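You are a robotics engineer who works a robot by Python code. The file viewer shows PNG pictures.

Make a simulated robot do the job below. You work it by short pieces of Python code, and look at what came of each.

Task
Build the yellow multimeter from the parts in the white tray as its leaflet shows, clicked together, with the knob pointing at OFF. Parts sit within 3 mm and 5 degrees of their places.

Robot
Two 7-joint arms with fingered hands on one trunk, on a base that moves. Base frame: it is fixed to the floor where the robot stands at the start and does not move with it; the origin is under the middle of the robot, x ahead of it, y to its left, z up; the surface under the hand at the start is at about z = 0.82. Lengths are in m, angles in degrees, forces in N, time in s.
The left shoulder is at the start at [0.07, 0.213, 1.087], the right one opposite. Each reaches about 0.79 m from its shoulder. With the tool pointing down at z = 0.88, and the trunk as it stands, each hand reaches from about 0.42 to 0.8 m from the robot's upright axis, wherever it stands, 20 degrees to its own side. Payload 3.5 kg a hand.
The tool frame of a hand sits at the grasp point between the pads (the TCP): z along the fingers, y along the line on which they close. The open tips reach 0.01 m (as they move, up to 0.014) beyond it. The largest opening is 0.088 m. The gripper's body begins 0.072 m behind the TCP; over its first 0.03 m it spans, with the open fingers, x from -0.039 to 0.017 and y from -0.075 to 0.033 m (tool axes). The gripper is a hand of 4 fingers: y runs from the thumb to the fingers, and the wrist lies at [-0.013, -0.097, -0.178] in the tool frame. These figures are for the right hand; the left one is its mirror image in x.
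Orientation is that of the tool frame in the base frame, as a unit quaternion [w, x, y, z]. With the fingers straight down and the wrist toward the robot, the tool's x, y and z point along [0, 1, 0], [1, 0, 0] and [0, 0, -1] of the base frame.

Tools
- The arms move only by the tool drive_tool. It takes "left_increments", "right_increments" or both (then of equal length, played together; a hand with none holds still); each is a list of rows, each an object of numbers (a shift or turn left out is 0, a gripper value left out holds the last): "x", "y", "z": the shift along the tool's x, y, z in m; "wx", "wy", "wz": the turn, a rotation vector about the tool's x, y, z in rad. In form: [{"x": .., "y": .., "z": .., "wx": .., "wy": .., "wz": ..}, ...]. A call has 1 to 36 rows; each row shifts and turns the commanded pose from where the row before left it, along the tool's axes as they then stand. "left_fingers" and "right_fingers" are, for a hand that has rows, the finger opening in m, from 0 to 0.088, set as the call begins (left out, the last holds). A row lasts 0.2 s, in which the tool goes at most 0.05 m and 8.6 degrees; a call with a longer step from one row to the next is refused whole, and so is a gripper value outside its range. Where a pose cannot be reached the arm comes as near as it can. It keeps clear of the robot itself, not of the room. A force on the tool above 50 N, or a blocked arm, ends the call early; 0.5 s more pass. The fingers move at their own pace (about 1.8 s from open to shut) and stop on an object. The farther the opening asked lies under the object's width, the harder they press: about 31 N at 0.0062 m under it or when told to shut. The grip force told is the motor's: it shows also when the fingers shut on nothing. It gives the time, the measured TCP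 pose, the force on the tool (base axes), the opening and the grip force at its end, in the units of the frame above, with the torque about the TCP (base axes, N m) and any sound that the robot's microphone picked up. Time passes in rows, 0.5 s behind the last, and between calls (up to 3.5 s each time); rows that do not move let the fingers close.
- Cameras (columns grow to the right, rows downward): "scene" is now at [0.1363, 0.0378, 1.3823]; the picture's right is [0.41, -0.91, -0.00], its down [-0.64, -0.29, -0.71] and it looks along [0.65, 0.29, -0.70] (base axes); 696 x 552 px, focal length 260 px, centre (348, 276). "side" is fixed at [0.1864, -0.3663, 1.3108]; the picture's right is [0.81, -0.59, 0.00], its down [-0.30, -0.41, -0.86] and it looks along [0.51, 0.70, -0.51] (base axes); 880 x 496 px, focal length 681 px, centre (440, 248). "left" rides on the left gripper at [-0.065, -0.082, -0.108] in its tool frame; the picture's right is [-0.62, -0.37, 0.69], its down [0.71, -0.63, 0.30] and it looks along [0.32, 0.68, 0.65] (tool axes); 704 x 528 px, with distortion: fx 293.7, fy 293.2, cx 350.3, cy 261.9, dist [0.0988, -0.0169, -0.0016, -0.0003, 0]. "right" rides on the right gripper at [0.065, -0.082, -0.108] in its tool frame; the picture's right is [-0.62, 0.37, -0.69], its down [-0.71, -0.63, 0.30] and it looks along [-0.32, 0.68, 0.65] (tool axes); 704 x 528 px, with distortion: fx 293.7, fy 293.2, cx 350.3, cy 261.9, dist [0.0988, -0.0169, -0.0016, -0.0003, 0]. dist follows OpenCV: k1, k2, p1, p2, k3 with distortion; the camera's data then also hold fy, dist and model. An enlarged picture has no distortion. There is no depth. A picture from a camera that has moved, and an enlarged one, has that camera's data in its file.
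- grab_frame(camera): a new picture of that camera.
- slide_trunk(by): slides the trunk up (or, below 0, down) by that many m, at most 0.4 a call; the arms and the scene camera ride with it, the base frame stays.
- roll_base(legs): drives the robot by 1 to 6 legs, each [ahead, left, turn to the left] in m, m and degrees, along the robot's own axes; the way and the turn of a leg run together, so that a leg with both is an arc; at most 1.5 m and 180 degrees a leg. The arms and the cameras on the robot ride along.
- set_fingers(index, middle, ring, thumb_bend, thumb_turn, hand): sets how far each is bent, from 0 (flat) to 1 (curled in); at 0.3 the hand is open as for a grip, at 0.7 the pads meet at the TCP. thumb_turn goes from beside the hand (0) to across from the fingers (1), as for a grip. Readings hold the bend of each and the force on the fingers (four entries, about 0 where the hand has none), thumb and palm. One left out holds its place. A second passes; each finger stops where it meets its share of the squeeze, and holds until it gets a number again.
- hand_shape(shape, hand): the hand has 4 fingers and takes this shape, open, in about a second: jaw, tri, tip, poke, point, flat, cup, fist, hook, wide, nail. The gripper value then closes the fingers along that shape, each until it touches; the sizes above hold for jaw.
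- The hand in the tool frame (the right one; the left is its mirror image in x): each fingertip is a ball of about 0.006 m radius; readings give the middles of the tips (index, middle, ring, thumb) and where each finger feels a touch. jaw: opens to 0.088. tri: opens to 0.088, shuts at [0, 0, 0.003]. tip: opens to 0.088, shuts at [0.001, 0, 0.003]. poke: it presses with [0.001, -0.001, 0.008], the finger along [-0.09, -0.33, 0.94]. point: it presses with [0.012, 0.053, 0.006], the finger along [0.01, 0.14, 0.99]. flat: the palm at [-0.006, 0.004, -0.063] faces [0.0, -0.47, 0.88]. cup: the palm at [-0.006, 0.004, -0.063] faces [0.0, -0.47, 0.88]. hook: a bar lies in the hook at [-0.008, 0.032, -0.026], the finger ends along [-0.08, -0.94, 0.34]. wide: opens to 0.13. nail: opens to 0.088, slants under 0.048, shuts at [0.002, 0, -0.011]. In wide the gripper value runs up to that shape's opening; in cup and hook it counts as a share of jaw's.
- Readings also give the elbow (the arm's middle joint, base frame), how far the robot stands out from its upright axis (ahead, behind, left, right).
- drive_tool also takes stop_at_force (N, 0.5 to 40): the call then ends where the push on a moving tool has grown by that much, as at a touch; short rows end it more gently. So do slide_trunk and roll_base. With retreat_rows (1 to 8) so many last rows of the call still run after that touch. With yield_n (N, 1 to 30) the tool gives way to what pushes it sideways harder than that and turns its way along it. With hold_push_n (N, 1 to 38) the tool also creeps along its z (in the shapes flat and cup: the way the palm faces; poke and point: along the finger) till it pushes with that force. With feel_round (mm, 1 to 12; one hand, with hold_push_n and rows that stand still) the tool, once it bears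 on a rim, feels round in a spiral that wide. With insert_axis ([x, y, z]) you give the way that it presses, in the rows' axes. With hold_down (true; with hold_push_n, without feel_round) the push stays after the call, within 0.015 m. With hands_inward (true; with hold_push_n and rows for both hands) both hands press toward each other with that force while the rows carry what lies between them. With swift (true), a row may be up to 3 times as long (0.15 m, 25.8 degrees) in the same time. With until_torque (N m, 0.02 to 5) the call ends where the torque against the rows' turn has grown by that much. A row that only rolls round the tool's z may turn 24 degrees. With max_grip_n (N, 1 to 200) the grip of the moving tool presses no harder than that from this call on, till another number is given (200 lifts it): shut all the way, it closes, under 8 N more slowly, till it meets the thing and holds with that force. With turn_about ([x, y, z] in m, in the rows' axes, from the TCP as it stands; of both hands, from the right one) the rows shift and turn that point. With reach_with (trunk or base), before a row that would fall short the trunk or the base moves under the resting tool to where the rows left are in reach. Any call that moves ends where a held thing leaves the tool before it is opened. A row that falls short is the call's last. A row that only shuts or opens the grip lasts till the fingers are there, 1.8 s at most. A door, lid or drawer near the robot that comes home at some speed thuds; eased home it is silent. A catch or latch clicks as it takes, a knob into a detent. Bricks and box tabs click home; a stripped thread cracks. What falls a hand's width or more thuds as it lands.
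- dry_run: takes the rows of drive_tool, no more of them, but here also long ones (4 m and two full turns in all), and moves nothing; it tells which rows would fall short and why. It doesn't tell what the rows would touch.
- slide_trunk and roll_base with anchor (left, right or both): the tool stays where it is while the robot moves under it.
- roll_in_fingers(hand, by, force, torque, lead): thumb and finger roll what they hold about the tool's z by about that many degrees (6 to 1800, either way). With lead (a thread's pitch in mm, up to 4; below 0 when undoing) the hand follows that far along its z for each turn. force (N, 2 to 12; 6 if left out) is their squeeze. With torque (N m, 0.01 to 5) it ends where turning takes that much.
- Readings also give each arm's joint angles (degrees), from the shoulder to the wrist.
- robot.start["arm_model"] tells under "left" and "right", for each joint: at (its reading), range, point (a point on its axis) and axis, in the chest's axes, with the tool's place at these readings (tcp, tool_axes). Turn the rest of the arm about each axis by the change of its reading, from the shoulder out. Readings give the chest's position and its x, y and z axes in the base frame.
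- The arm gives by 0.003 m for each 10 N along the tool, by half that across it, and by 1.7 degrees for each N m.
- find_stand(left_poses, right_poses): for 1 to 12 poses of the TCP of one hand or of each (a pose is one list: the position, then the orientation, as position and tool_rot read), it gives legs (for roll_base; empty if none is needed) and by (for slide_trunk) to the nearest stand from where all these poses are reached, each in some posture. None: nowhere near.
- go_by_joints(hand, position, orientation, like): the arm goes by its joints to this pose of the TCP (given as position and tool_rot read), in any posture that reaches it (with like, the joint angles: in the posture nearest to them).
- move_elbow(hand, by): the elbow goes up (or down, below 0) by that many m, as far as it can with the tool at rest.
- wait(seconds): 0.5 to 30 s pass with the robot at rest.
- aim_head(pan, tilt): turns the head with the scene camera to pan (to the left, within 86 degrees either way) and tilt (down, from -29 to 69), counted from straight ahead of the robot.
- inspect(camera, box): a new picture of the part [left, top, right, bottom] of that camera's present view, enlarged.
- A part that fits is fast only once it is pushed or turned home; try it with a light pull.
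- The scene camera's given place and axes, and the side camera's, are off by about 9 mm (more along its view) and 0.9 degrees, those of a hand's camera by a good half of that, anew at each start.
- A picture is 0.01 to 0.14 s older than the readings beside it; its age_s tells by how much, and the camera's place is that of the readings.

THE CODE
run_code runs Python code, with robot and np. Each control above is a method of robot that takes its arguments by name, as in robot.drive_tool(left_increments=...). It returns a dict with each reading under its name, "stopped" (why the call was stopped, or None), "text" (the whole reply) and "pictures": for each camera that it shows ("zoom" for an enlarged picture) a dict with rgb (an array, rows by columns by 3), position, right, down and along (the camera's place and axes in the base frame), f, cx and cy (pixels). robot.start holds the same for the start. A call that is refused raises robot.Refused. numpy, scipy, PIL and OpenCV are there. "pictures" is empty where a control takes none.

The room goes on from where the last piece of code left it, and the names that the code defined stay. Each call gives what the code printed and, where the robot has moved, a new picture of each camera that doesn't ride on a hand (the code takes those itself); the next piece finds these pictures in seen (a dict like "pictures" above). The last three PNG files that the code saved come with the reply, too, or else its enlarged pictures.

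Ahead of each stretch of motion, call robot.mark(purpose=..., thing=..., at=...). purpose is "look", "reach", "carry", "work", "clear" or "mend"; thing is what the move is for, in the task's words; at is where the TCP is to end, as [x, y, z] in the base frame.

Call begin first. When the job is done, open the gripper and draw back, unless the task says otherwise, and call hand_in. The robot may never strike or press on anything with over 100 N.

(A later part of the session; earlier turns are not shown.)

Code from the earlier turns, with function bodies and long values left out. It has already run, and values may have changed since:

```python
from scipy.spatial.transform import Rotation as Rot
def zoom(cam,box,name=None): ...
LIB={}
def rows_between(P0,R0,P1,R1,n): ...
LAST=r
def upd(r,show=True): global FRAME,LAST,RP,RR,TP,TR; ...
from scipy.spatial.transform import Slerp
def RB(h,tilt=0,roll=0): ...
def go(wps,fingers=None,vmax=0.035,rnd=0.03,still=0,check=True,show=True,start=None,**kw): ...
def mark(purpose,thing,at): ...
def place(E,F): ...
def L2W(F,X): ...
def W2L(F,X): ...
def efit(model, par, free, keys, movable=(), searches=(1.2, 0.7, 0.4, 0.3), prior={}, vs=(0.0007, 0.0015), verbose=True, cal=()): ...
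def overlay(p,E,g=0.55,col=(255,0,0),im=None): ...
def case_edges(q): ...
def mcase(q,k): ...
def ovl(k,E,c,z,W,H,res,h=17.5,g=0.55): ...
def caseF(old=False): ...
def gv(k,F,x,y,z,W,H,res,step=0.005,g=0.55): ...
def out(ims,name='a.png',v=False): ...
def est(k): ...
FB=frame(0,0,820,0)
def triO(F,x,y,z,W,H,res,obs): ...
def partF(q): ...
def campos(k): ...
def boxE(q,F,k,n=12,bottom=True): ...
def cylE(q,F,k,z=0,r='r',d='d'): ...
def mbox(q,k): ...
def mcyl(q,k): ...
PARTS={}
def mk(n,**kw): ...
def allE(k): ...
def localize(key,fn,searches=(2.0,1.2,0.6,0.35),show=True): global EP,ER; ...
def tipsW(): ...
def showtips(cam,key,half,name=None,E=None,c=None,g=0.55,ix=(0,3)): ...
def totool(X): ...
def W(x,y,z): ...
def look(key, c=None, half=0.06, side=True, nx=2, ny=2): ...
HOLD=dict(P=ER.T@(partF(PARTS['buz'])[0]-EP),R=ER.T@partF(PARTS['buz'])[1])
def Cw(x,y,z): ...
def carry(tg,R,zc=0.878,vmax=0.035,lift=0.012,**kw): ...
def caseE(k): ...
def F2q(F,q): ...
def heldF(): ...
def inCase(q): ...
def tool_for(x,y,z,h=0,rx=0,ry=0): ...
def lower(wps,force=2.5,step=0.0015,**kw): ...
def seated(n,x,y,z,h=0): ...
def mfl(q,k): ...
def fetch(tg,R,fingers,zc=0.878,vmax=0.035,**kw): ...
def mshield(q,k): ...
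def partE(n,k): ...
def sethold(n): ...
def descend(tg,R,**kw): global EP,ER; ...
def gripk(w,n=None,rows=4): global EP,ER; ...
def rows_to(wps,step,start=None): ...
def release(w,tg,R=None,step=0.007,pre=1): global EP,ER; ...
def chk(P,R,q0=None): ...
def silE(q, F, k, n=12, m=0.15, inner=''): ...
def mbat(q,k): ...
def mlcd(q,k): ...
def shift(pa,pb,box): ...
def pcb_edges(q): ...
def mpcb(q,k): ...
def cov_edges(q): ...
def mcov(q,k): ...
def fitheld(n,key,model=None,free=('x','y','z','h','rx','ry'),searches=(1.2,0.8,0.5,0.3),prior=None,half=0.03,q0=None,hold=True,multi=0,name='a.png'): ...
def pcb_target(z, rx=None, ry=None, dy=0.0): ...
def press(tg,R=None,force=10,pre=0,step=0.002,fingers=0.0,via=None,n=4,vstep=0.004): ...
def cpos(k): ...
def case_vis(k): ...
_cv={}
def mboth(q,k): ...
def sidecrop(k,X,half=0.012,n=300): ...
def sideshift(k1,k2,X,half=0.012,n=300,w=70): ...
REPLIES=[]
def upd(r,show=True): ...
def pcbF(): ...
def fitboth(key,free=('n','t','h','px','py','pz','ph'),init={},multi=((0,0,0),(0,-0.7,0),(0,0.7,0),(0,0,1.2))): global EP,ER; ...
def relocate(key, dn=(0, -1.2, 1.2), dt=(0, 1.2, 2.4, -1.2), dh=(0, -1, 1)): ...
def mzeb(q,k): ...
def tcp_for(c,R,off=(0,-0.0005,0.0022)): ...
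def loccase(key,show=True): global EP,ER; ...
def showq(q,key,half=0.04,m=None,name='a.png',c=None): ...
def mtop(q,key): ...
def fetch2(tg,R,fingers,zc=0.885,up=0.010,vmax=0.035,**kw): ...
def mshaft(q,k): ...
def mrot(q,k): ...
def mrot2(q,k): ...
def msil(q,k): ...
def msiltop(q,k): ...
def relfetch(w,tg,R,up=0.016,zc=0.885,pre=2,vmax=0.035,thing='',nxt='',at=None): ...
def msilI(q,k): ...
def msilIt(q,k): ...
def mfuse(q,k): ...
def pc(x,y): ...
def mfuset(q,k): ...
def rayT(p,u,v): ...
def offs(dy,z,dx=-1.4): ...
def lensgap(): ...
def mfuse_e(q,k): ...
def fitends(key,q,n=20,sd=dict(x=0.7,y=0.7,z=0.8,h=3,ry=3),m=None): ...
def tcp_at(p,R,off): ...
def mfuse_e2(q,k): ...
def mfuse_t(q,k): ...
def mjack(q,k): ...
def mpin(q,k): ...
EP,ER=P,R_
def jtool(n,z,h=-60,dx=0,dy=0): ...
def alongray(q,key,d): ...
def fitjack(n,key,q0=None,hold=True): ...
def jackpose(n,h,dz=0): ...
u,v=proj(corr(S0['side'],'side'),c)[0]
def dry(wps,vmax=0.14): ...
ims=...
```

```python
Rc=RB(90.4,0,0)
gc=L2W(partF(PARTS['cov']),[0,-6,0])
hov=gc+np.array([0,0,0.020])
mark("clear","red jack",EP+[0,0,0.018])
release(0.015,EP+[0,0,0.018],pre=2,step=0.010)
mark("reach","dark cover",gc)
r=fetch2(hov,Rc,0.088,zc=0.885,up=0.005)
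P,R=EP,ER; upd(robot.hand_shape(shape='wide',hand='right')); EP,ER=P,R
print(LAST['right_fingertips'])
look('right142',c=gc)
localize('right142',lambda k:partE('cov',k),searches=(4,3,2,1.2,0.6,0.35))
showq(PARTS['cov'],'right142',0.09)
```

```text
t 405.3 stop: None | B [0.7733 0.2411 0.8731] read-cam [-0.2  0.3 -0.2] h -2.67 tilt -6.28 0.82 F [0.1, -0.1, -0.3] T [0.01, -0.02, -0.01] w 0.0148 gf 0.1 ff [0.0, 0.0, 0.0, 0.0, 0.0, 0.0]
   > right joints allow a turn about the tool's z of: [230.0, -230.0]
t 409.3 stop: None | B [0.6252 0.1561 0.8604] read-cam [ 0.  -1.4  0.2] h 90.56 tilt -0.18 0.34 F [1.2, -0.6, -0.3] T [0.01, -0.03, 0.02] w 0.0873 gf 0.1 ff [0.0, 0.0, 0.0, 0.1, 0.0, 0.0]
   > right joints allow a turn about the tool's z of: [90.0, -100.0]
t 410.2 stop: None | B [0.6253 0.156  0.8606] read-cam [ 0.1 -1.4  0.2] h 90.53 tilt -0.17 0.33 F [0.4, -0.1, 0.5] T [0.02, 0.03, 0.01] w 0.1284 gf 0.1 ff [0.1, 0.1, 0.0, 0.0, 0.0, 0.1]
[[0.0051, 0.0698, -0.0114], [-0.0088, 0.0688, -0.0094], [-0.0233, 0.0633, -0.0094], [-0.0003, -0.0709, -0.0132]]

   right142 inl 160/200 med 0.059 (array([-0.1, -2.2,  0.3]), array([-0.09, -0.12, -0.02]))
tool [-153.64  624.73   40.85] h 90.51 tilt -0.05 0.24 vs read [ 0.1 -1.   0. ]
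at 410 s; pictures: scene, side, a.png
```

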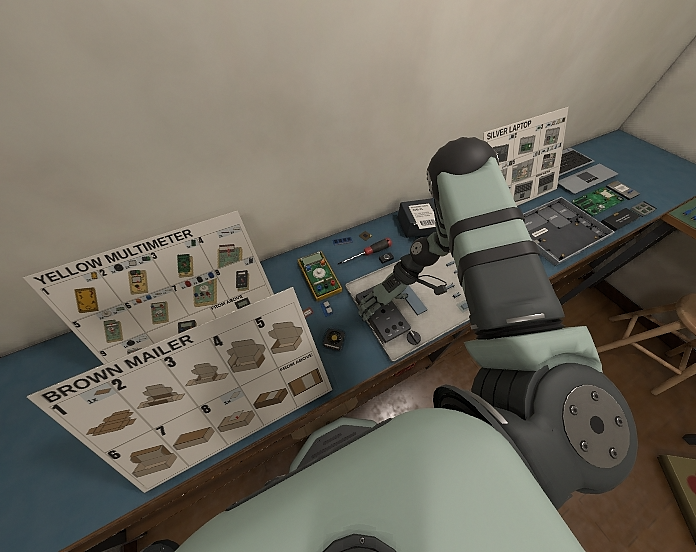

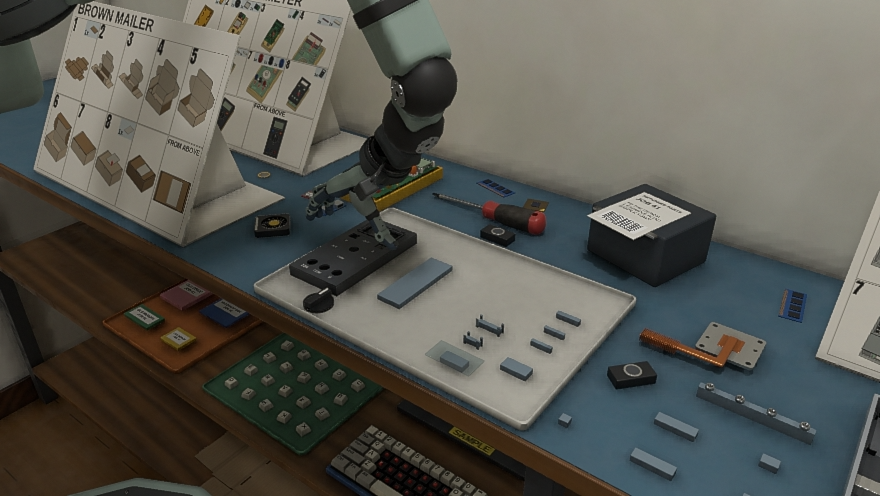

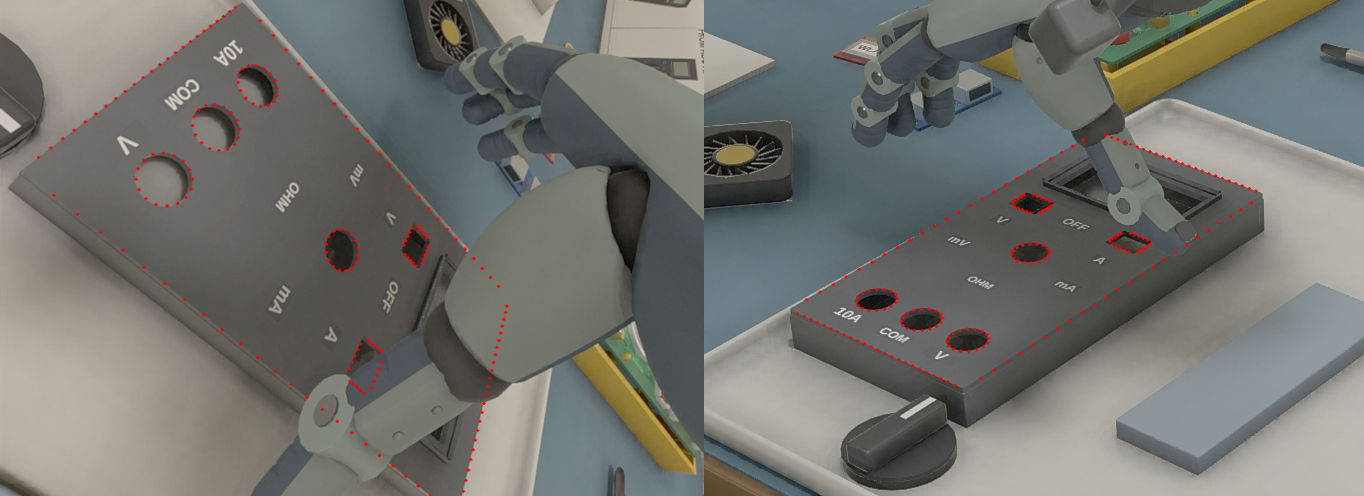

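```python
tg=L2W(partF(PARTS['cov']),[0,-6,-2.2])
r=descend(tg,Rc,fingers=0.096,stop_at_force=4,still=1)
print(LAST['right_fingertips'])
look('right143',c=gc)
localize('right143',lambda k:partE('cov',k),searches=(2,1.2,0.6,0.35))
print([W2L(partF(PARTS['cov']),t).round(1) for t in tipsW()])
showq(PARTS['cov'],'right143',0.07)
```

```text
t 411.7 stop: None | B [0.6251 0.1554 0.8385] read-cam [-0.4 -0.6 -1. ] h 90.42 tilt 0.01 -0.18 F [0.1, -0.5, 1.5] T [0.06, 0.0, -0.01] w 0.0941 gf 0.1 ff [0.1, 0.6, 0.0, 0.1, 0.0, 0.0]
   > right joints allow a turn about the tool's z of: [90.0, -100.0]
[[0.0052, 0.053, 0.0002], [-0.0092, 0.054, 0.0017], [-0.0231, 0.055, -0.0022], [-0.0005, -0.0549, -0.0007]]

   right143 inl 153/200 med 0.034 (array([ 0. , -1.1, -0.2]), array([-0.01, -0.02,  0.03]))
tool [-154.42  624.81   18.29] h 90.45 tilt 0.03 -0.20 vs read [ 0.5 -0.4  0.8]
[array([-53.1, -11.2,  -2.2]), array([-54.1,   3.2,  -3.6]), array([-55.1,  17.1,   0.3]), array([54.8, -5.4, -1.2])]
at 412 s; pictures: scene, side, a.png
```

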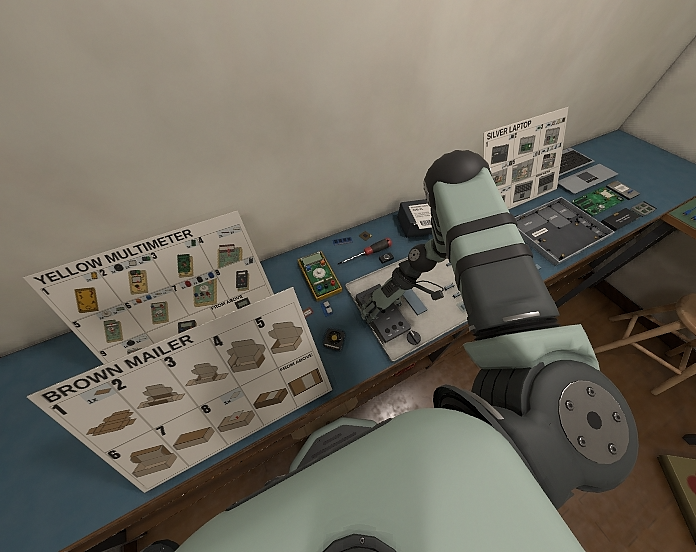

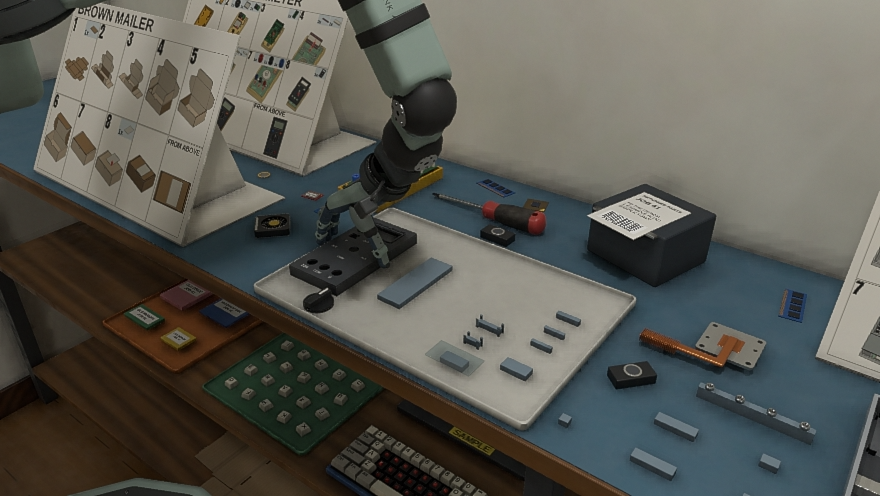

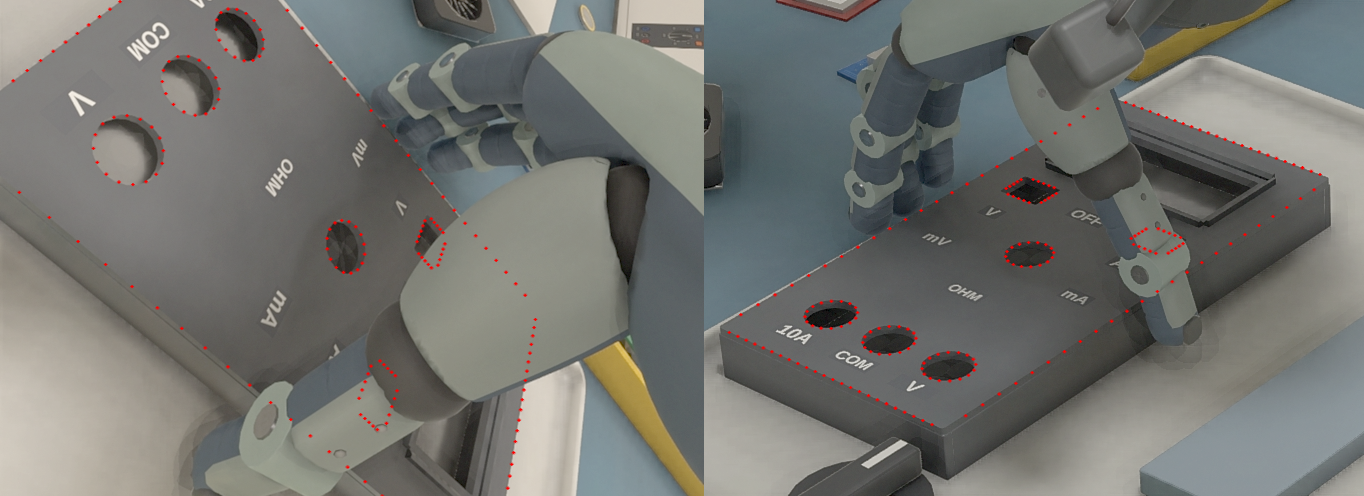

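```python
r=gripk(0.074,10,rows=6)
look('right144',c=gc)
q=efit(mcov,dict(PARTS['cov'],rx=0,ry=0),['x','y','h'],['right144','side144'],searches=(3,2,1.2,0.6,0.35))
print([W2L(partF(q),t).round(1) for t in tipsW()])
showq(q,'right144',0.07)
```

```text
t 413.7 stop: None | B [0.6251 0.1567 0.8399] read-cam [-1.6 -0.3 -0.1] h 90.58 tilt -0.09 -0.19 F [-1.7, 3.1, 3.6] T [0.06, 0.01, 0.02] w 0.0807 gf 10.0 ff [6.0, 6.0, 2.1, 0.0, 9.0, 0.0]
   > right joints allow a turn about the tool's z of: [90.0, -100.0]
tips [[0.005, 0.0453, 0.0043], [-0.0085, 0.0485, 0.003], [-0.0229, 0.0454, -0.0001], [-0.0005, -0.0483, 0.0023]] {'right_touch': [[0.0042, 0.0425, 0.0002], [-0.009, 0.0499, 0.0087], [-0.0233, 0.04, 0.0004], [0.0005, -0.0427, -0.0006]]}
x=-156.54(0.03) y=630.85(0.04) h=-0.36(0.03)
   right144 inl 64/200 med 0.189 
   side144 inl 180/200 med 0.043 
[array([-43.1, -11.6,  -6.3]), array([-46.5,   1.8,  -4.9]), array([-43.6,  16.2,  -1.8]), array([50.5, -4.8, -4.2])]
at 414 s; pictures: scene, side, a.png
```

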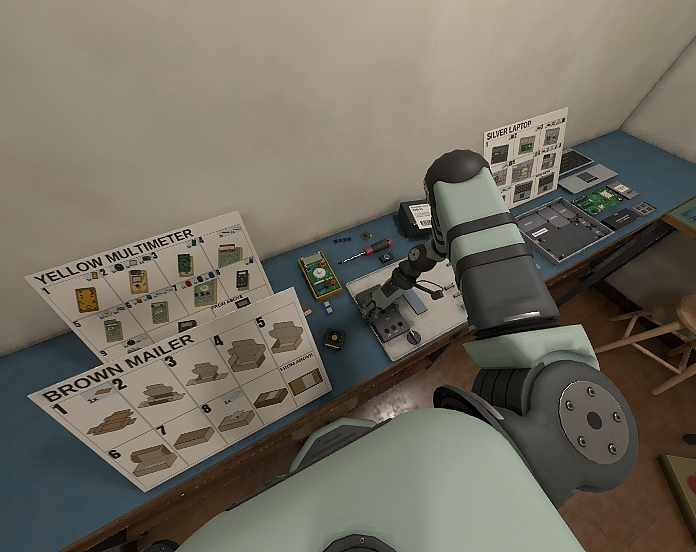

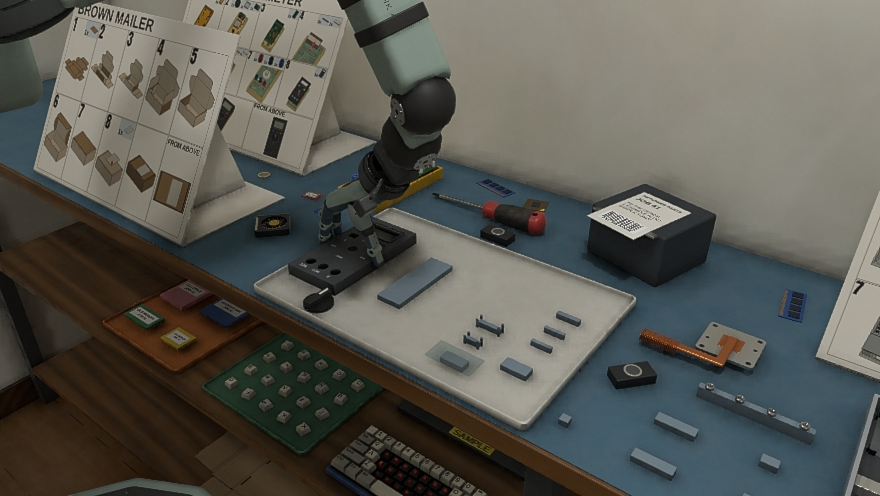

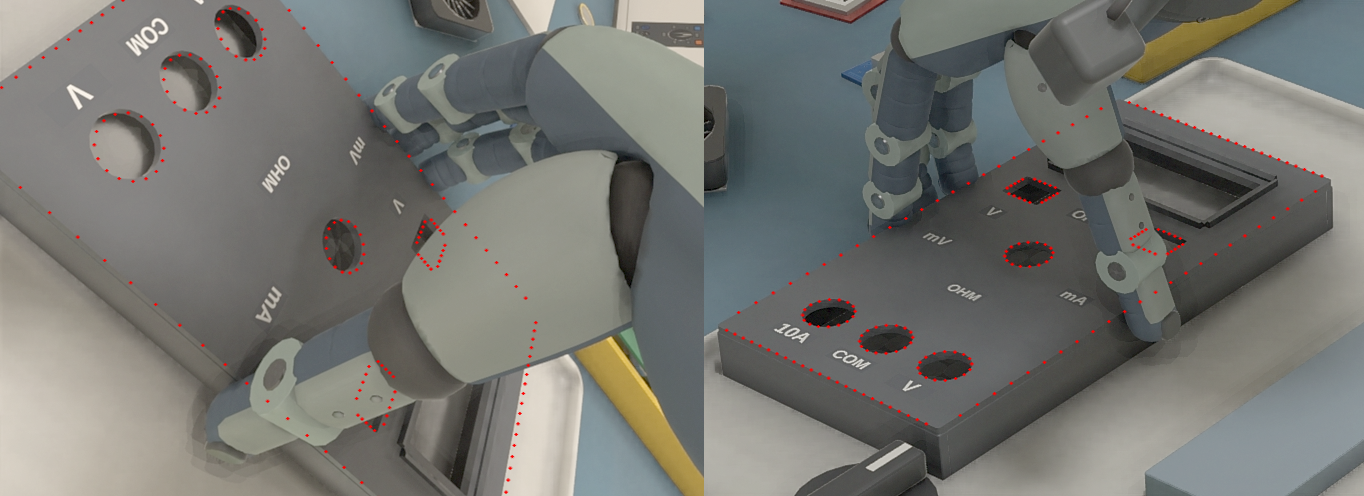

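```python
PARTS['cov'].update(x=q['x'],y=q['y'],h=q['h'])
localize('right144',lambda k:partE('cov',k),searches=(2,1.2,0.6,0.35))
sethold('cov')
mark("carry","dark cover",Cw(0,-6,34))
r=go([(EP+[0,0,0.022],ER)],vmax=0.005,rnd=0.001,check=False)
print(LAST['right_fingertips'],LAST['right_touch'])
look('right145',c=gc)
q=F2q(heldF(),PARTS['cov'])
q=fitheld('cov','right145',model=mcov,half=0.08,searches=(3,2,1.2,0.8,0.5,0.3),q0=q)
print(HOLD['P']*1000,Rot.from_matrix(HOLD['R']).as_euler('ZXY',degrees=True))
```

```text
right144 inl 157/200 med 0.036 (array([-0.2, -0.1,  0.2]), array([ 0.05, -0.06, -0.02]))
tool [-156.67  625.     20.24] h 90.56 tilt -0.11 -0.27 vs read [1.6 0.3 0.4]
hold [-5.85 -0.19  0.06]
t 416.0 stop: None | B [0.6254 0.1539 0.8582] read-cam [-1.3  1.8  1.5] h 90.45 tilt 0.10 -0.05 F [0.0, -0.7, -0.7] T [0.01, -0.02, 0.01] w 0.0825 gf 10.4 ff [5.0, 2.3, 1.6, 0.1, 8.4, 0.1]
   > right joints allow a turn about the tool's z of: [90.0, -100.0]
[[0.005, 0.0453, 0.0043], [-0.0098, 0.0453, 0.0036], [-0.0224, 0.0442, 0.0], [-0.0005, -0.0483, 0.0023]] [[0.0049, 0.0398, 0.0008], [-0.0091, 0.0405, 0.0041], [-0.023, 0.0391, 0.0021], [-0.0001, -0.0431, 0.0018]]
pred [ 115.67 -200.03   38.9 ] [ 1.76 -0.19 -0.23]
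x=-154.39(0.04) y=630.82(0.03) z=37.68(0.04) h=-0.56(0.03) rx=1.74(0.03) ry=0.59(0.05)
   right145 inl 160/200 med 0.065 
   side145 inl 142/200 med 0.093 
fit  [ 116.15 -200.13   37.68] [1.62 1.74 0.59]
[-5.7168 -0.6526  1.2809] [  91.0732   -1.6715 -179.2937]
at 416 s; pictures: scene, side, a.png
```

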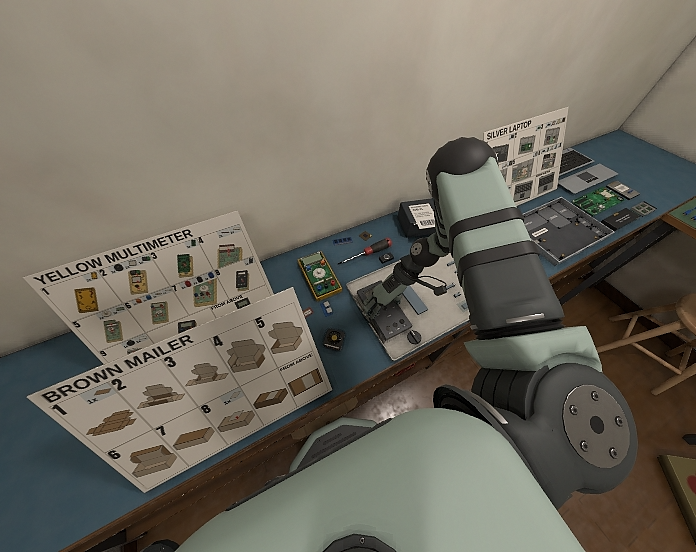

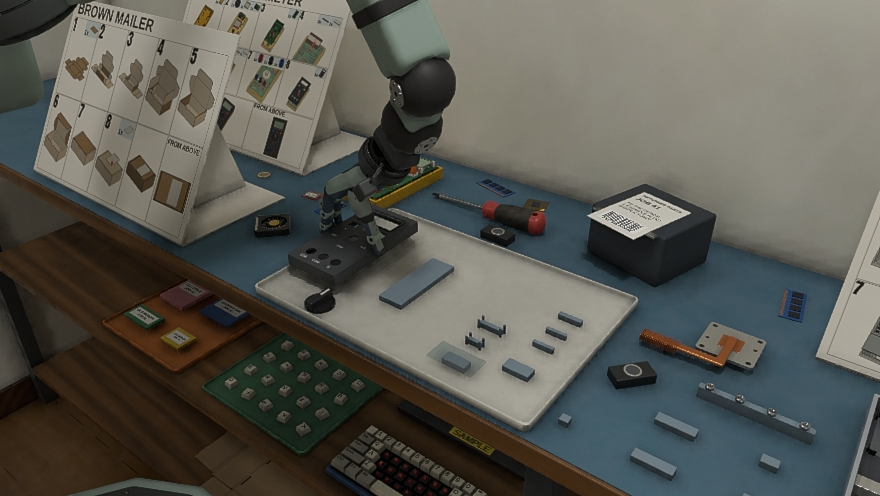

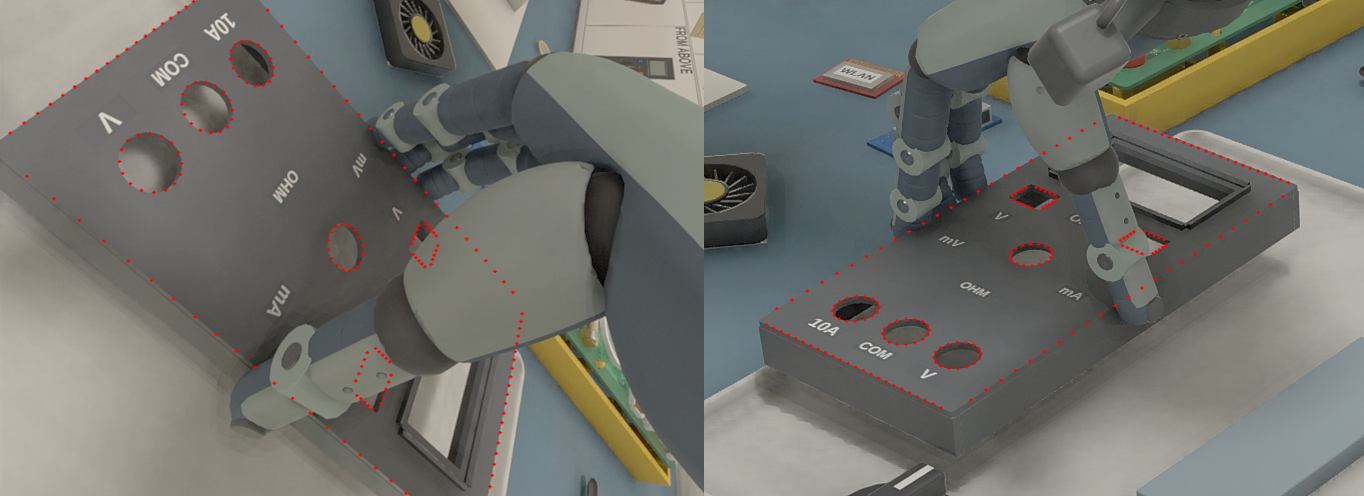

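```python
H0=HOLD['P'].copy(),HOLD['R'].copy()
tgh,Rh=tool_for(0,0,64)
print(W2L(FB,tgh),chk(tgh,Rh))
d=(tgh-EP);d[2]=0;u=d/np.linalg.norm(d)
p1=EP+u*0.02;p1[2]=tgh[2]
Rm=Slerp([0,1],Rot.from_matrix([ER,Rh]))(0.5).as_matrix()
r=go([(EP+[0,0,0.012],ER),(p1,Rm)],vmax=0.008,rnd=0.008)
print(LAST['right_fingertips'],LAST['right_touch'])
look('right146',c=EP)
q=fitheld('cov','right146',model=mcov,half=0.08,searches=(3,2,1.2,0.8,0.5,0.3))
print(HOLD['P']*1000,Rot.from_matrix(HOLD['R']).as_euler('ZXY',degrees=True))
```

```text
[-263.6222  829.5606   65.4406] (array([ 93.,  14.,  20.,  47., -24., -55., -83.]), np.float64(0.0), array([0.6 , 0.14, 1.22]), array([0.85, 0.17, 1.06]))
t 417.7 stop: None | B [0.6427 0.164  0.8865] read-cam [-0.3 -0.1 -0.5] h 89.37 tilt 0.42 0.57 F [-0.1, 0.6, -1.5] T [-0.04, 0.0, 0.04] w 0.0827 gf 10.4 ff [4.9, 2.1, 2.1, 0.1, 8.5, 0.0]
   > right joints allow a turn about the tool's z of: [90.0, -100.0]
[[0.005, 0.0453, 0.0043], [-0.0098, 0.0453, 0.0036], [-0.0224, 0.0442, 0.0], [-0.0005, -0.0483, 0.0023]] [[0.005, 0.0402, 0.0008], [-0.0087, 0.0401, 0.0037], [-0.0229, 0.0398, 0.0006], [-0.0004, -0.0443, 0.0021]]
pred [ 106.59 -183.1    64.89] [0.56 1.02 0.31]
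x=-162.68(0.04) y=648.32(0.03) z=65.19(0.04) h=-1.55(0.04) rx=1.16(0.03) ry=0.03(0.06)
   right146 inl 131/200 med 0.111 
   side146 inl 164/200 med 0.077 
fit  [ 107.2  -182.95   65.19] [0.63 1.16 0.03]
[-5.8429 -1.2703  0.9742] [  91.0111   -1.812  -179.5722]
at 418 s; pictures: scene, side, a.png
```

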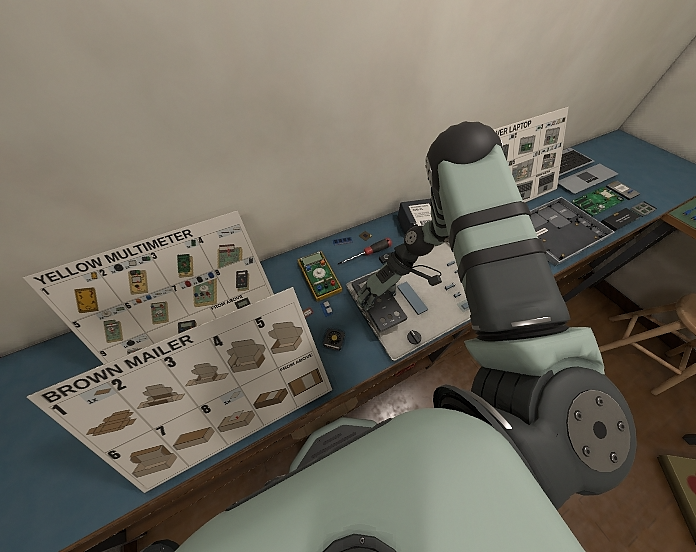

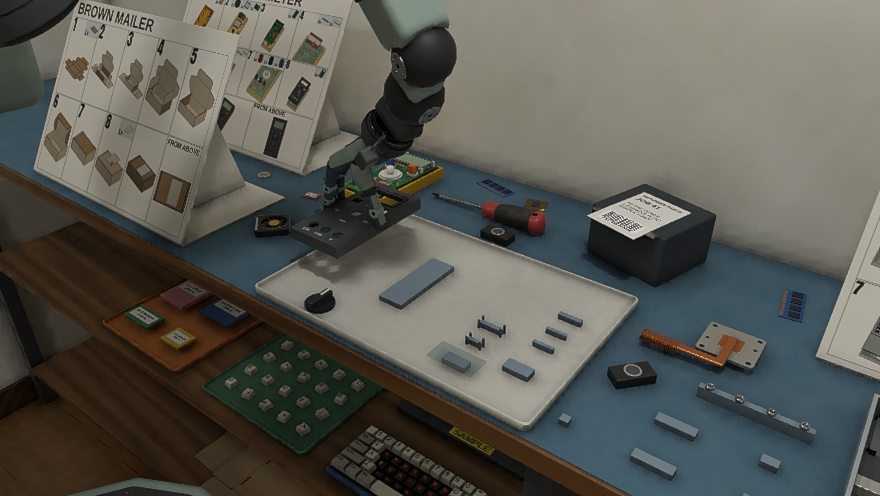

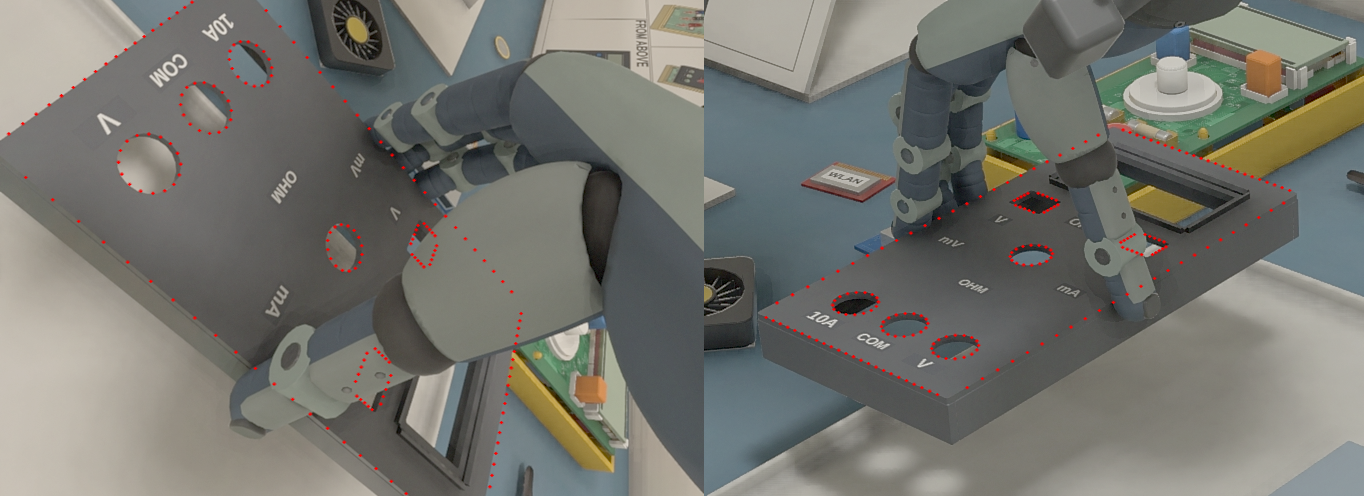

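```python
def holdcov(key):
    q=F2q(heldF(),PARTS['cov'])
    q=efit(mcov,q,['x','y','z','h','rx','ry'],[key],searches=(2,1.2,0.8,0.5,0.3))
    F=partF(q);HOLD.update(P=ER.T@(F[0]-EP),R=ER.T@F[1])
    print('hold',(HOLD['P']*1000).round(2),Rot.from_matrix(HOLD['R']).as_euler('ZXY',degrees=True).round(2));return q
EP,ER=est('right146')
q=holdcov('right146')
tgh,Rh=tool_for(0,0,65)
r=go([(tgh,Rh)],vmax=0.018,rnd=0.01,still=1)
print(LAST['right_fingertips'],LAST['right_touch'])
look('right147',c=Cw(0,0,40))
EP,ER=est('right147')
q=holdcov('right147');print(inCase(q))
showq(q,'right147',0.09,c=Cw(0,0,45))
```

```text
x=-162.95(0.05) y=648.33(0.03) z=64.57(0.07) h=-1.55(0.04) rx=1.11(0.06) ry=0.29(0.09)
   right146 inl 157/200 med 0.064 
hold [-5.88 -0.99  1.56] [  90.93   -1.68 -179.28]
t 421.6 stop: None | B [0.8307 0.2665 0.8869] read-cam [-1.3  0.6 -0. ] h 89.05 tilt 0.54 1.61 F [-0.4, 0.2, -0.7] T [-0.01, 0.02, 0.0] w 0.0814 gf 9.8 ff [6.3, 1.3, 1.6, 0.0, 9.1, 0.0]
   > right joints allow a turn about the tool's z of: [170.0, -10.0]
[[0.0056, 0.044, 0.0037], [-0.0086, 0.0438, 0.0031], [-0.0228, 0.0432, 0.0007], [-0.0005, -0.0483, 0.0023]] [[0.0066, 0.0389, 0.0031], [-0.009, 0.0381, 0.0038], [-0.023, 0.039, 0.0024], [-0.0005, -0.0443, 0.0028]]
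x=-264.98(0.05) y=835.70(0.03) z=64.29(0.07) h=-1.71(0.04) rx=2.39(0.06) ry=0.17(0.08)
   right147 inl 157/200 med 0.055 
hold [-5.77 -1.94  2.48] [  90.79   -4.   -179.27]
(array([-2.15,  0.4 , 64.29]), array([0.46, 2.39, 0.17]))
at 422 s; pictures: scene, side, a.png
```

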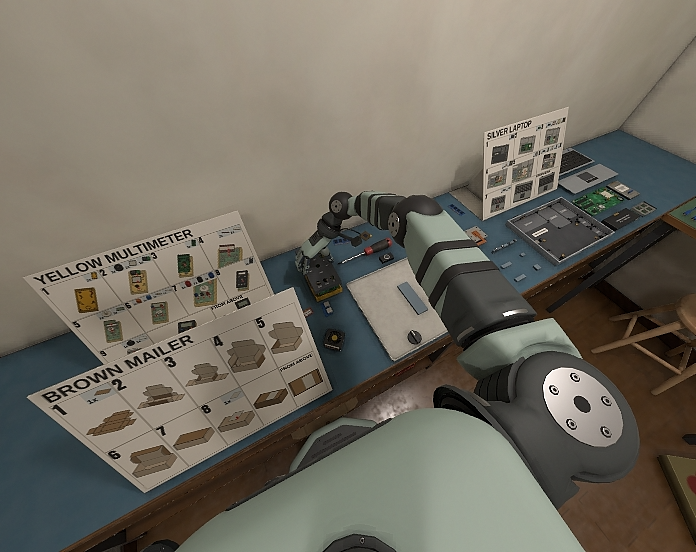

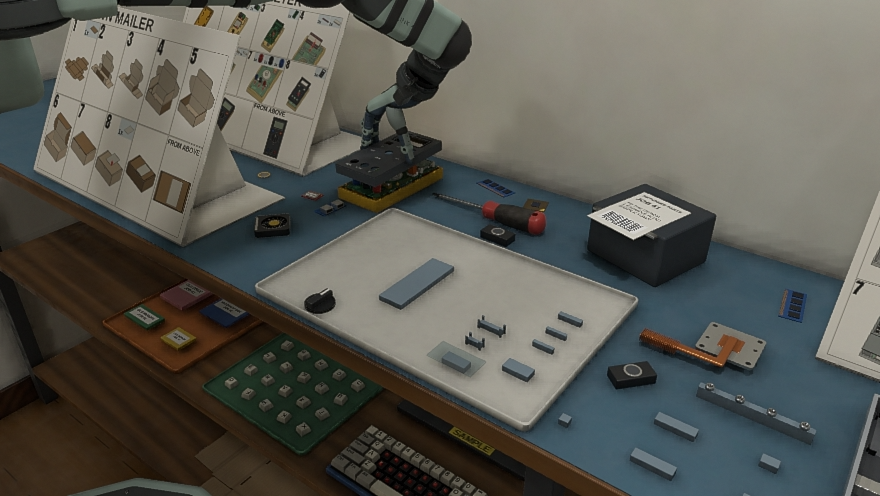

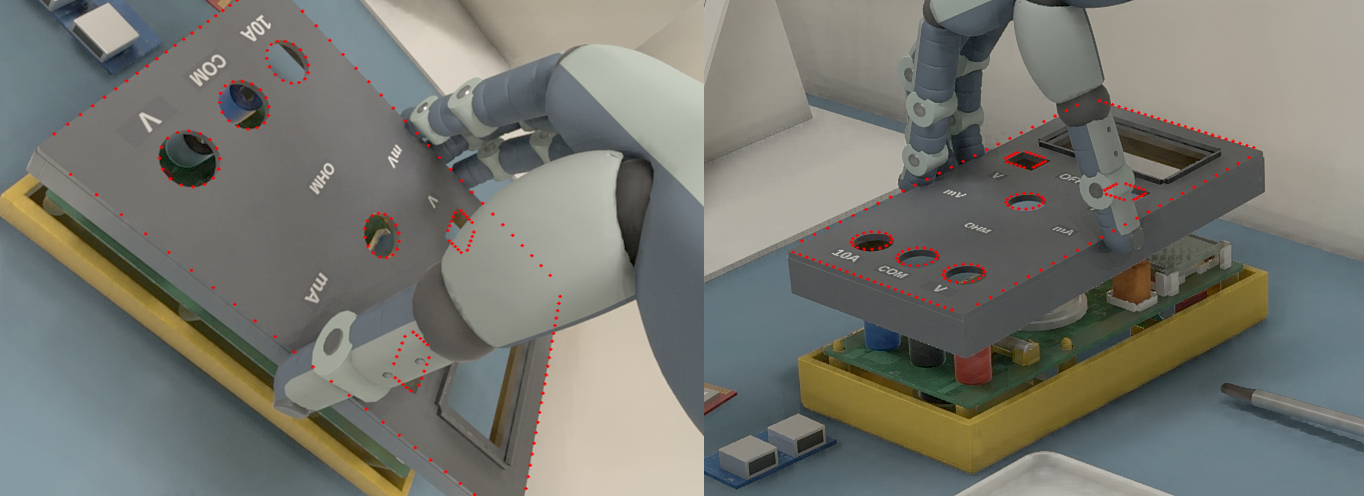

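```python
def caseE(k):
    if k not in _cv: _cv[k]=case_vis(k)
    return place(_cv[k],caseF())
def fitcov(key,q0=None,half=0.09,show=True,searches=(2,1.2,0.8,0.5,0.3)):
    global EP,ER
    sk=key.replace('right','side')
    q=F2q(heldF(),PARTS['cov']) if q0 is None else q0
    m=lambda q,k: np.vstack([mcov(q,k),caseE(k)])
    q=efit(m,q,['x','y','z','h','rx','ry'],[key,sk],[key],searches=searches,vs=(0.001,0.002))
    EP,ER=est(key);F=partF(q);HOLD.update(P=ER.T@(F[0]-EP),R=ER.T@F[1])
    print('cover in case',*inCase(q),'hold',(HOLD['P']*1000).round(2),Rot.from_matrix(HOLD['R']).as_euler('ZXY',degrees=True).round(2))
    if show: showq(q,key,half,m=m,c=Cw(0,-10,35))
    return q
_cv['side147']=case_vis('side147') if 'side147' not in _cv else _cv['side147']
q=fitcov('right147')
```

```text
x=-264.75(0.06) y=836.33(0.08) z=63.42(0.05) h=-1.75(0.04) rx=2.48(0.03) ry=0.19(0.05)
   right147 inl 256/409 med 0.048 (array([-0.2,  0.4, -0.8]), array([-0.03, -0.03, -0.01]))
   side147 inl 271/418 med 0.071 
cover in case [-1.95  1.03 63.42] [0.43 2.48 0.19] hold [-5.76 -1.92  2.53] [  90.81   -4.06 -179.21]
at 422 s; pictures: a.png
```

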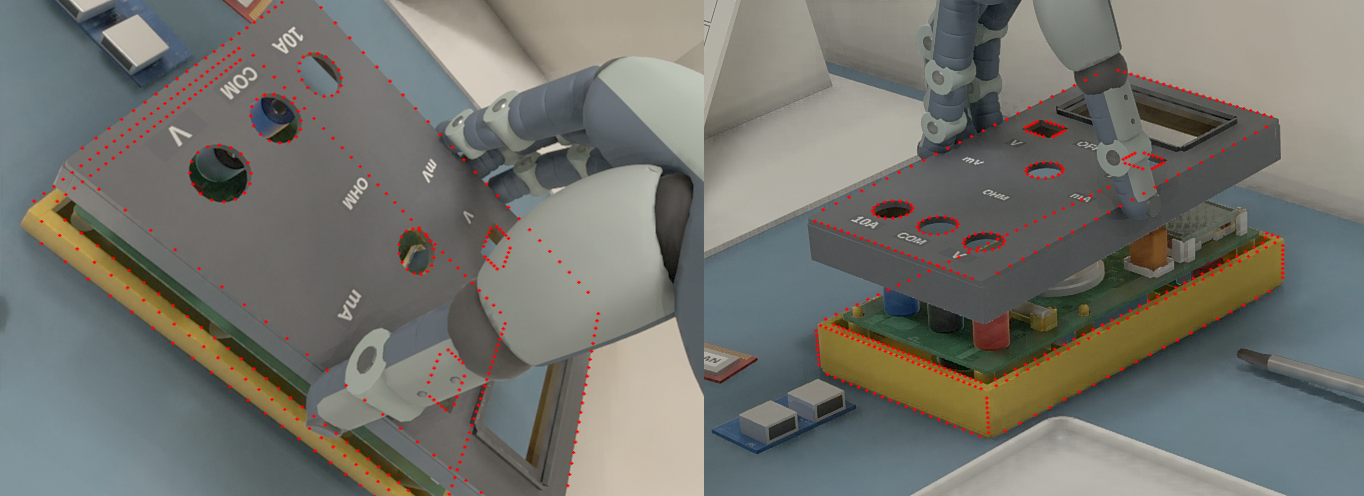

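```python
tg,Rt=tool_for(-0.2,0.2,45,0.15)
print(chk(tg,Rt),LAST['right_joint angles'])
mid=np.r_[tg[:2],EP[2]-0.008]
r=go([(mid,Rt),(tg,Rt)],vmax=0.004,rnd=0.003,stop_at_force=2.5,still=1)
print(LAST['right_fingertips'],LAST['right_touch'])
look('right148',c=Cw(0,0,30))
EP,ER=est('right148')
q=fitcov('right148',searches=(3,2,1.2,0.8,0.5,0.3))
```

```text
(array([ 88.,  13.,  26.,  40., -19., -60., -87.]), np.float64(0.0), array([0.6 , 0.15, 1.19]), array([0.85, 0.17, 1.05])) [91.2, 11.0, 8.2, 39.7, -46.5, -51.6, -64.7]
t 423.4 stop: None | B [0.8286 0.2632 0.8691] read-cam [-1.3  1.6 -1. ] h 88.55 tilt 0.93 4.23 F [0.3, -0.8, 0.1] T [-0.01, 0.04, 0.02] w 0.0816 gf 9.9 ff [5.8, 1.6, 1.4, 0.0, 8.2, 0.0]
   > right joints allow a turn about the tool's z of: [160.0, -10.0]
[[0.0046, 0.0445, 0.0035], [-0.0086, 0.0438, 0.0031], [-0.0228, 0.0432, 0.0007], [-0.0009, -0.0486, 0.0028]] [[0.0053, 0.0387, 0.0028], [-0.0089, 0.0389, 0.0032], [-0.0231, 0.0392, 0.0008], [-0.0011, -0.0443, 0.003]]
x=-263.20(0.06) y=834.45(0.05) z=45.49(0.04) h=-2.10(0.04) rx=0.20(0.03) ry=0.08(0.05)
   right148 inl 231/409 med 0.079 (array([-0.3,  1.6, -0.7]), array([ 0.09, -0.  ,  0.17]))
   side148 inl 262/418 med 0.090 
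cover in case [-0.32 -0.79 45.49] [0.08 0.2  0.08] hold [-6.13 -1.75  2.6 ] [  90.82   -4.38 -179.02]
at 423 s; pictures: scene, side, a.png
```

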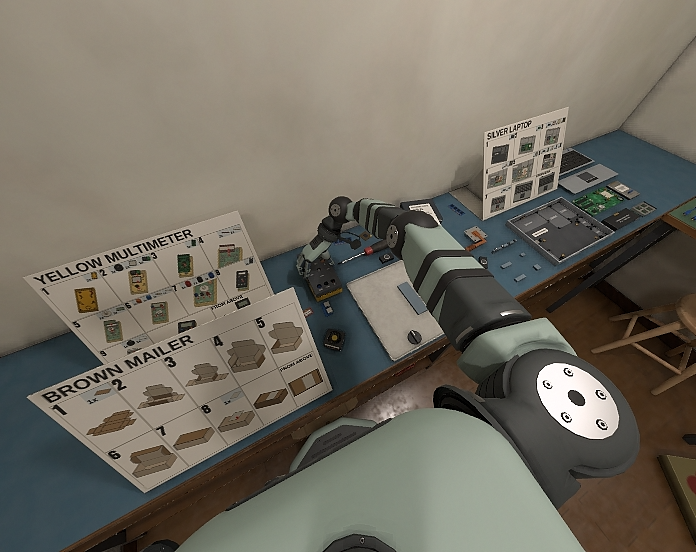

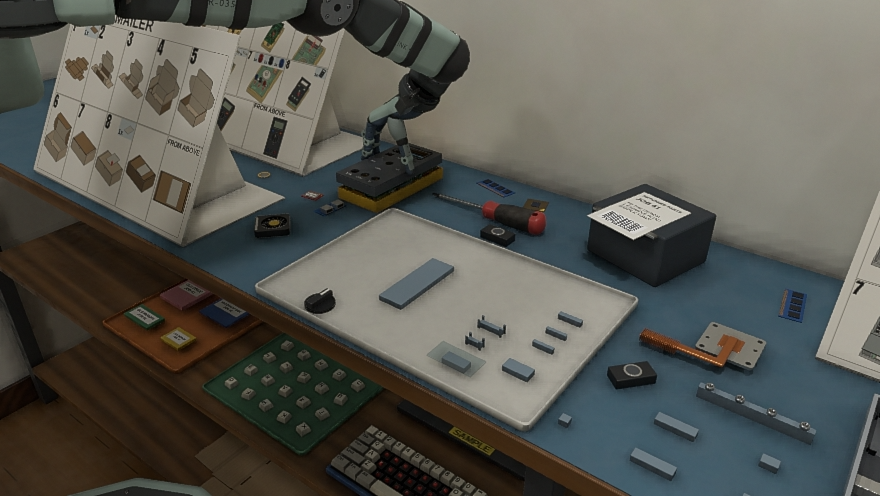

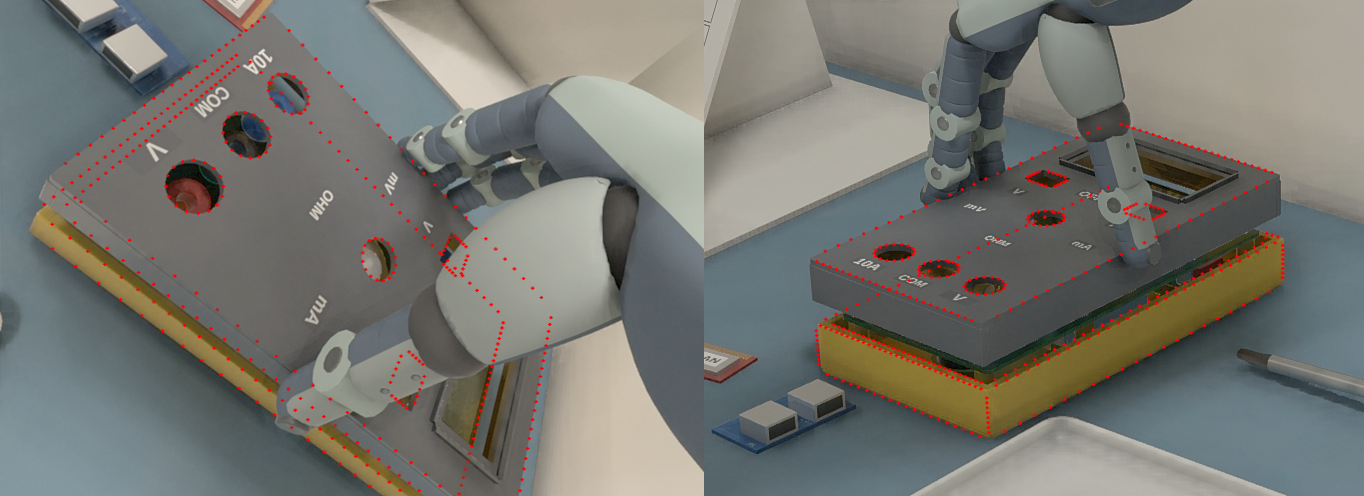

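```python
tg,Rt=tool_for(0.0,0.0,43.5,0.12)
tg2,_=tool_for(0.0,0.0,33.5,0.12)
r=lower([(tg,Rt),(tg2,Rt)],force=4.0,step=0.0015)
print(LAST['right_fingertips'],LAST['right_touch'])
look('right149',c=Cw(0,0,30))
EP,ER=est('right149')
q=fitcov('right149',searches=(3,2,1.2,0.8,0.5,0.3))
```

```text
t 424.8 stop: stopped in row 4 (right hand): the force on the tool changed by as much as was asked; the commanded pose now lies on the row's line, as far along as the tool got | B [0.8289 0.2651 0.8682] read-cam [-0.1 -0.4  0.2] h 88.59 tilt 0.99 4.14 F [-0.3, 2.0, 0.5] T [-0.05, 0.0, -0.02] w 0.0755 gf 7.1 ff [1.1, 0.1, 0.0, 0.0, 0.7, 0.1]
   > right joints allow a turn about the tool's z of: [160.0, -10.0]
   > heard: pop
   > stopped in row 4 (right hand): the force on the tool changed by as much as was asked; the commanded pose now lies on the row's line, as far along as the tool got
[[0.0046, 0.0349, 0.006], [-0.009, 0.037, 0.0031], [-0.0224, 0.0415, 0.0009], [-0.0002, -0.0331, 0.0052]] [[0.0049, 0.029, 0.0062], None, None, [0.0004, -0.0326, 0.0116]]
x=-263.99(0.10) y=837.47(0.11) z=44.23(0.08) h=-0.75(0.09) rx=-0.28(0.05) ry=-0.67(0.10)
   right149 inl 86/409 med 0.132 (array([ 1.3,  1. , -0.2]), array([ 0.01, -0.07, -0.14]))
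   side149 inl 94/418 med 0.289 
cover in case [-1.24  2.2  44.23] [ 1.42 -0.28 -0.67] hold [-7.   -1.31  3.3 ] [  89.2    -3.8  -179.72]
at 425 s; pictures: scene, side, a.png
```

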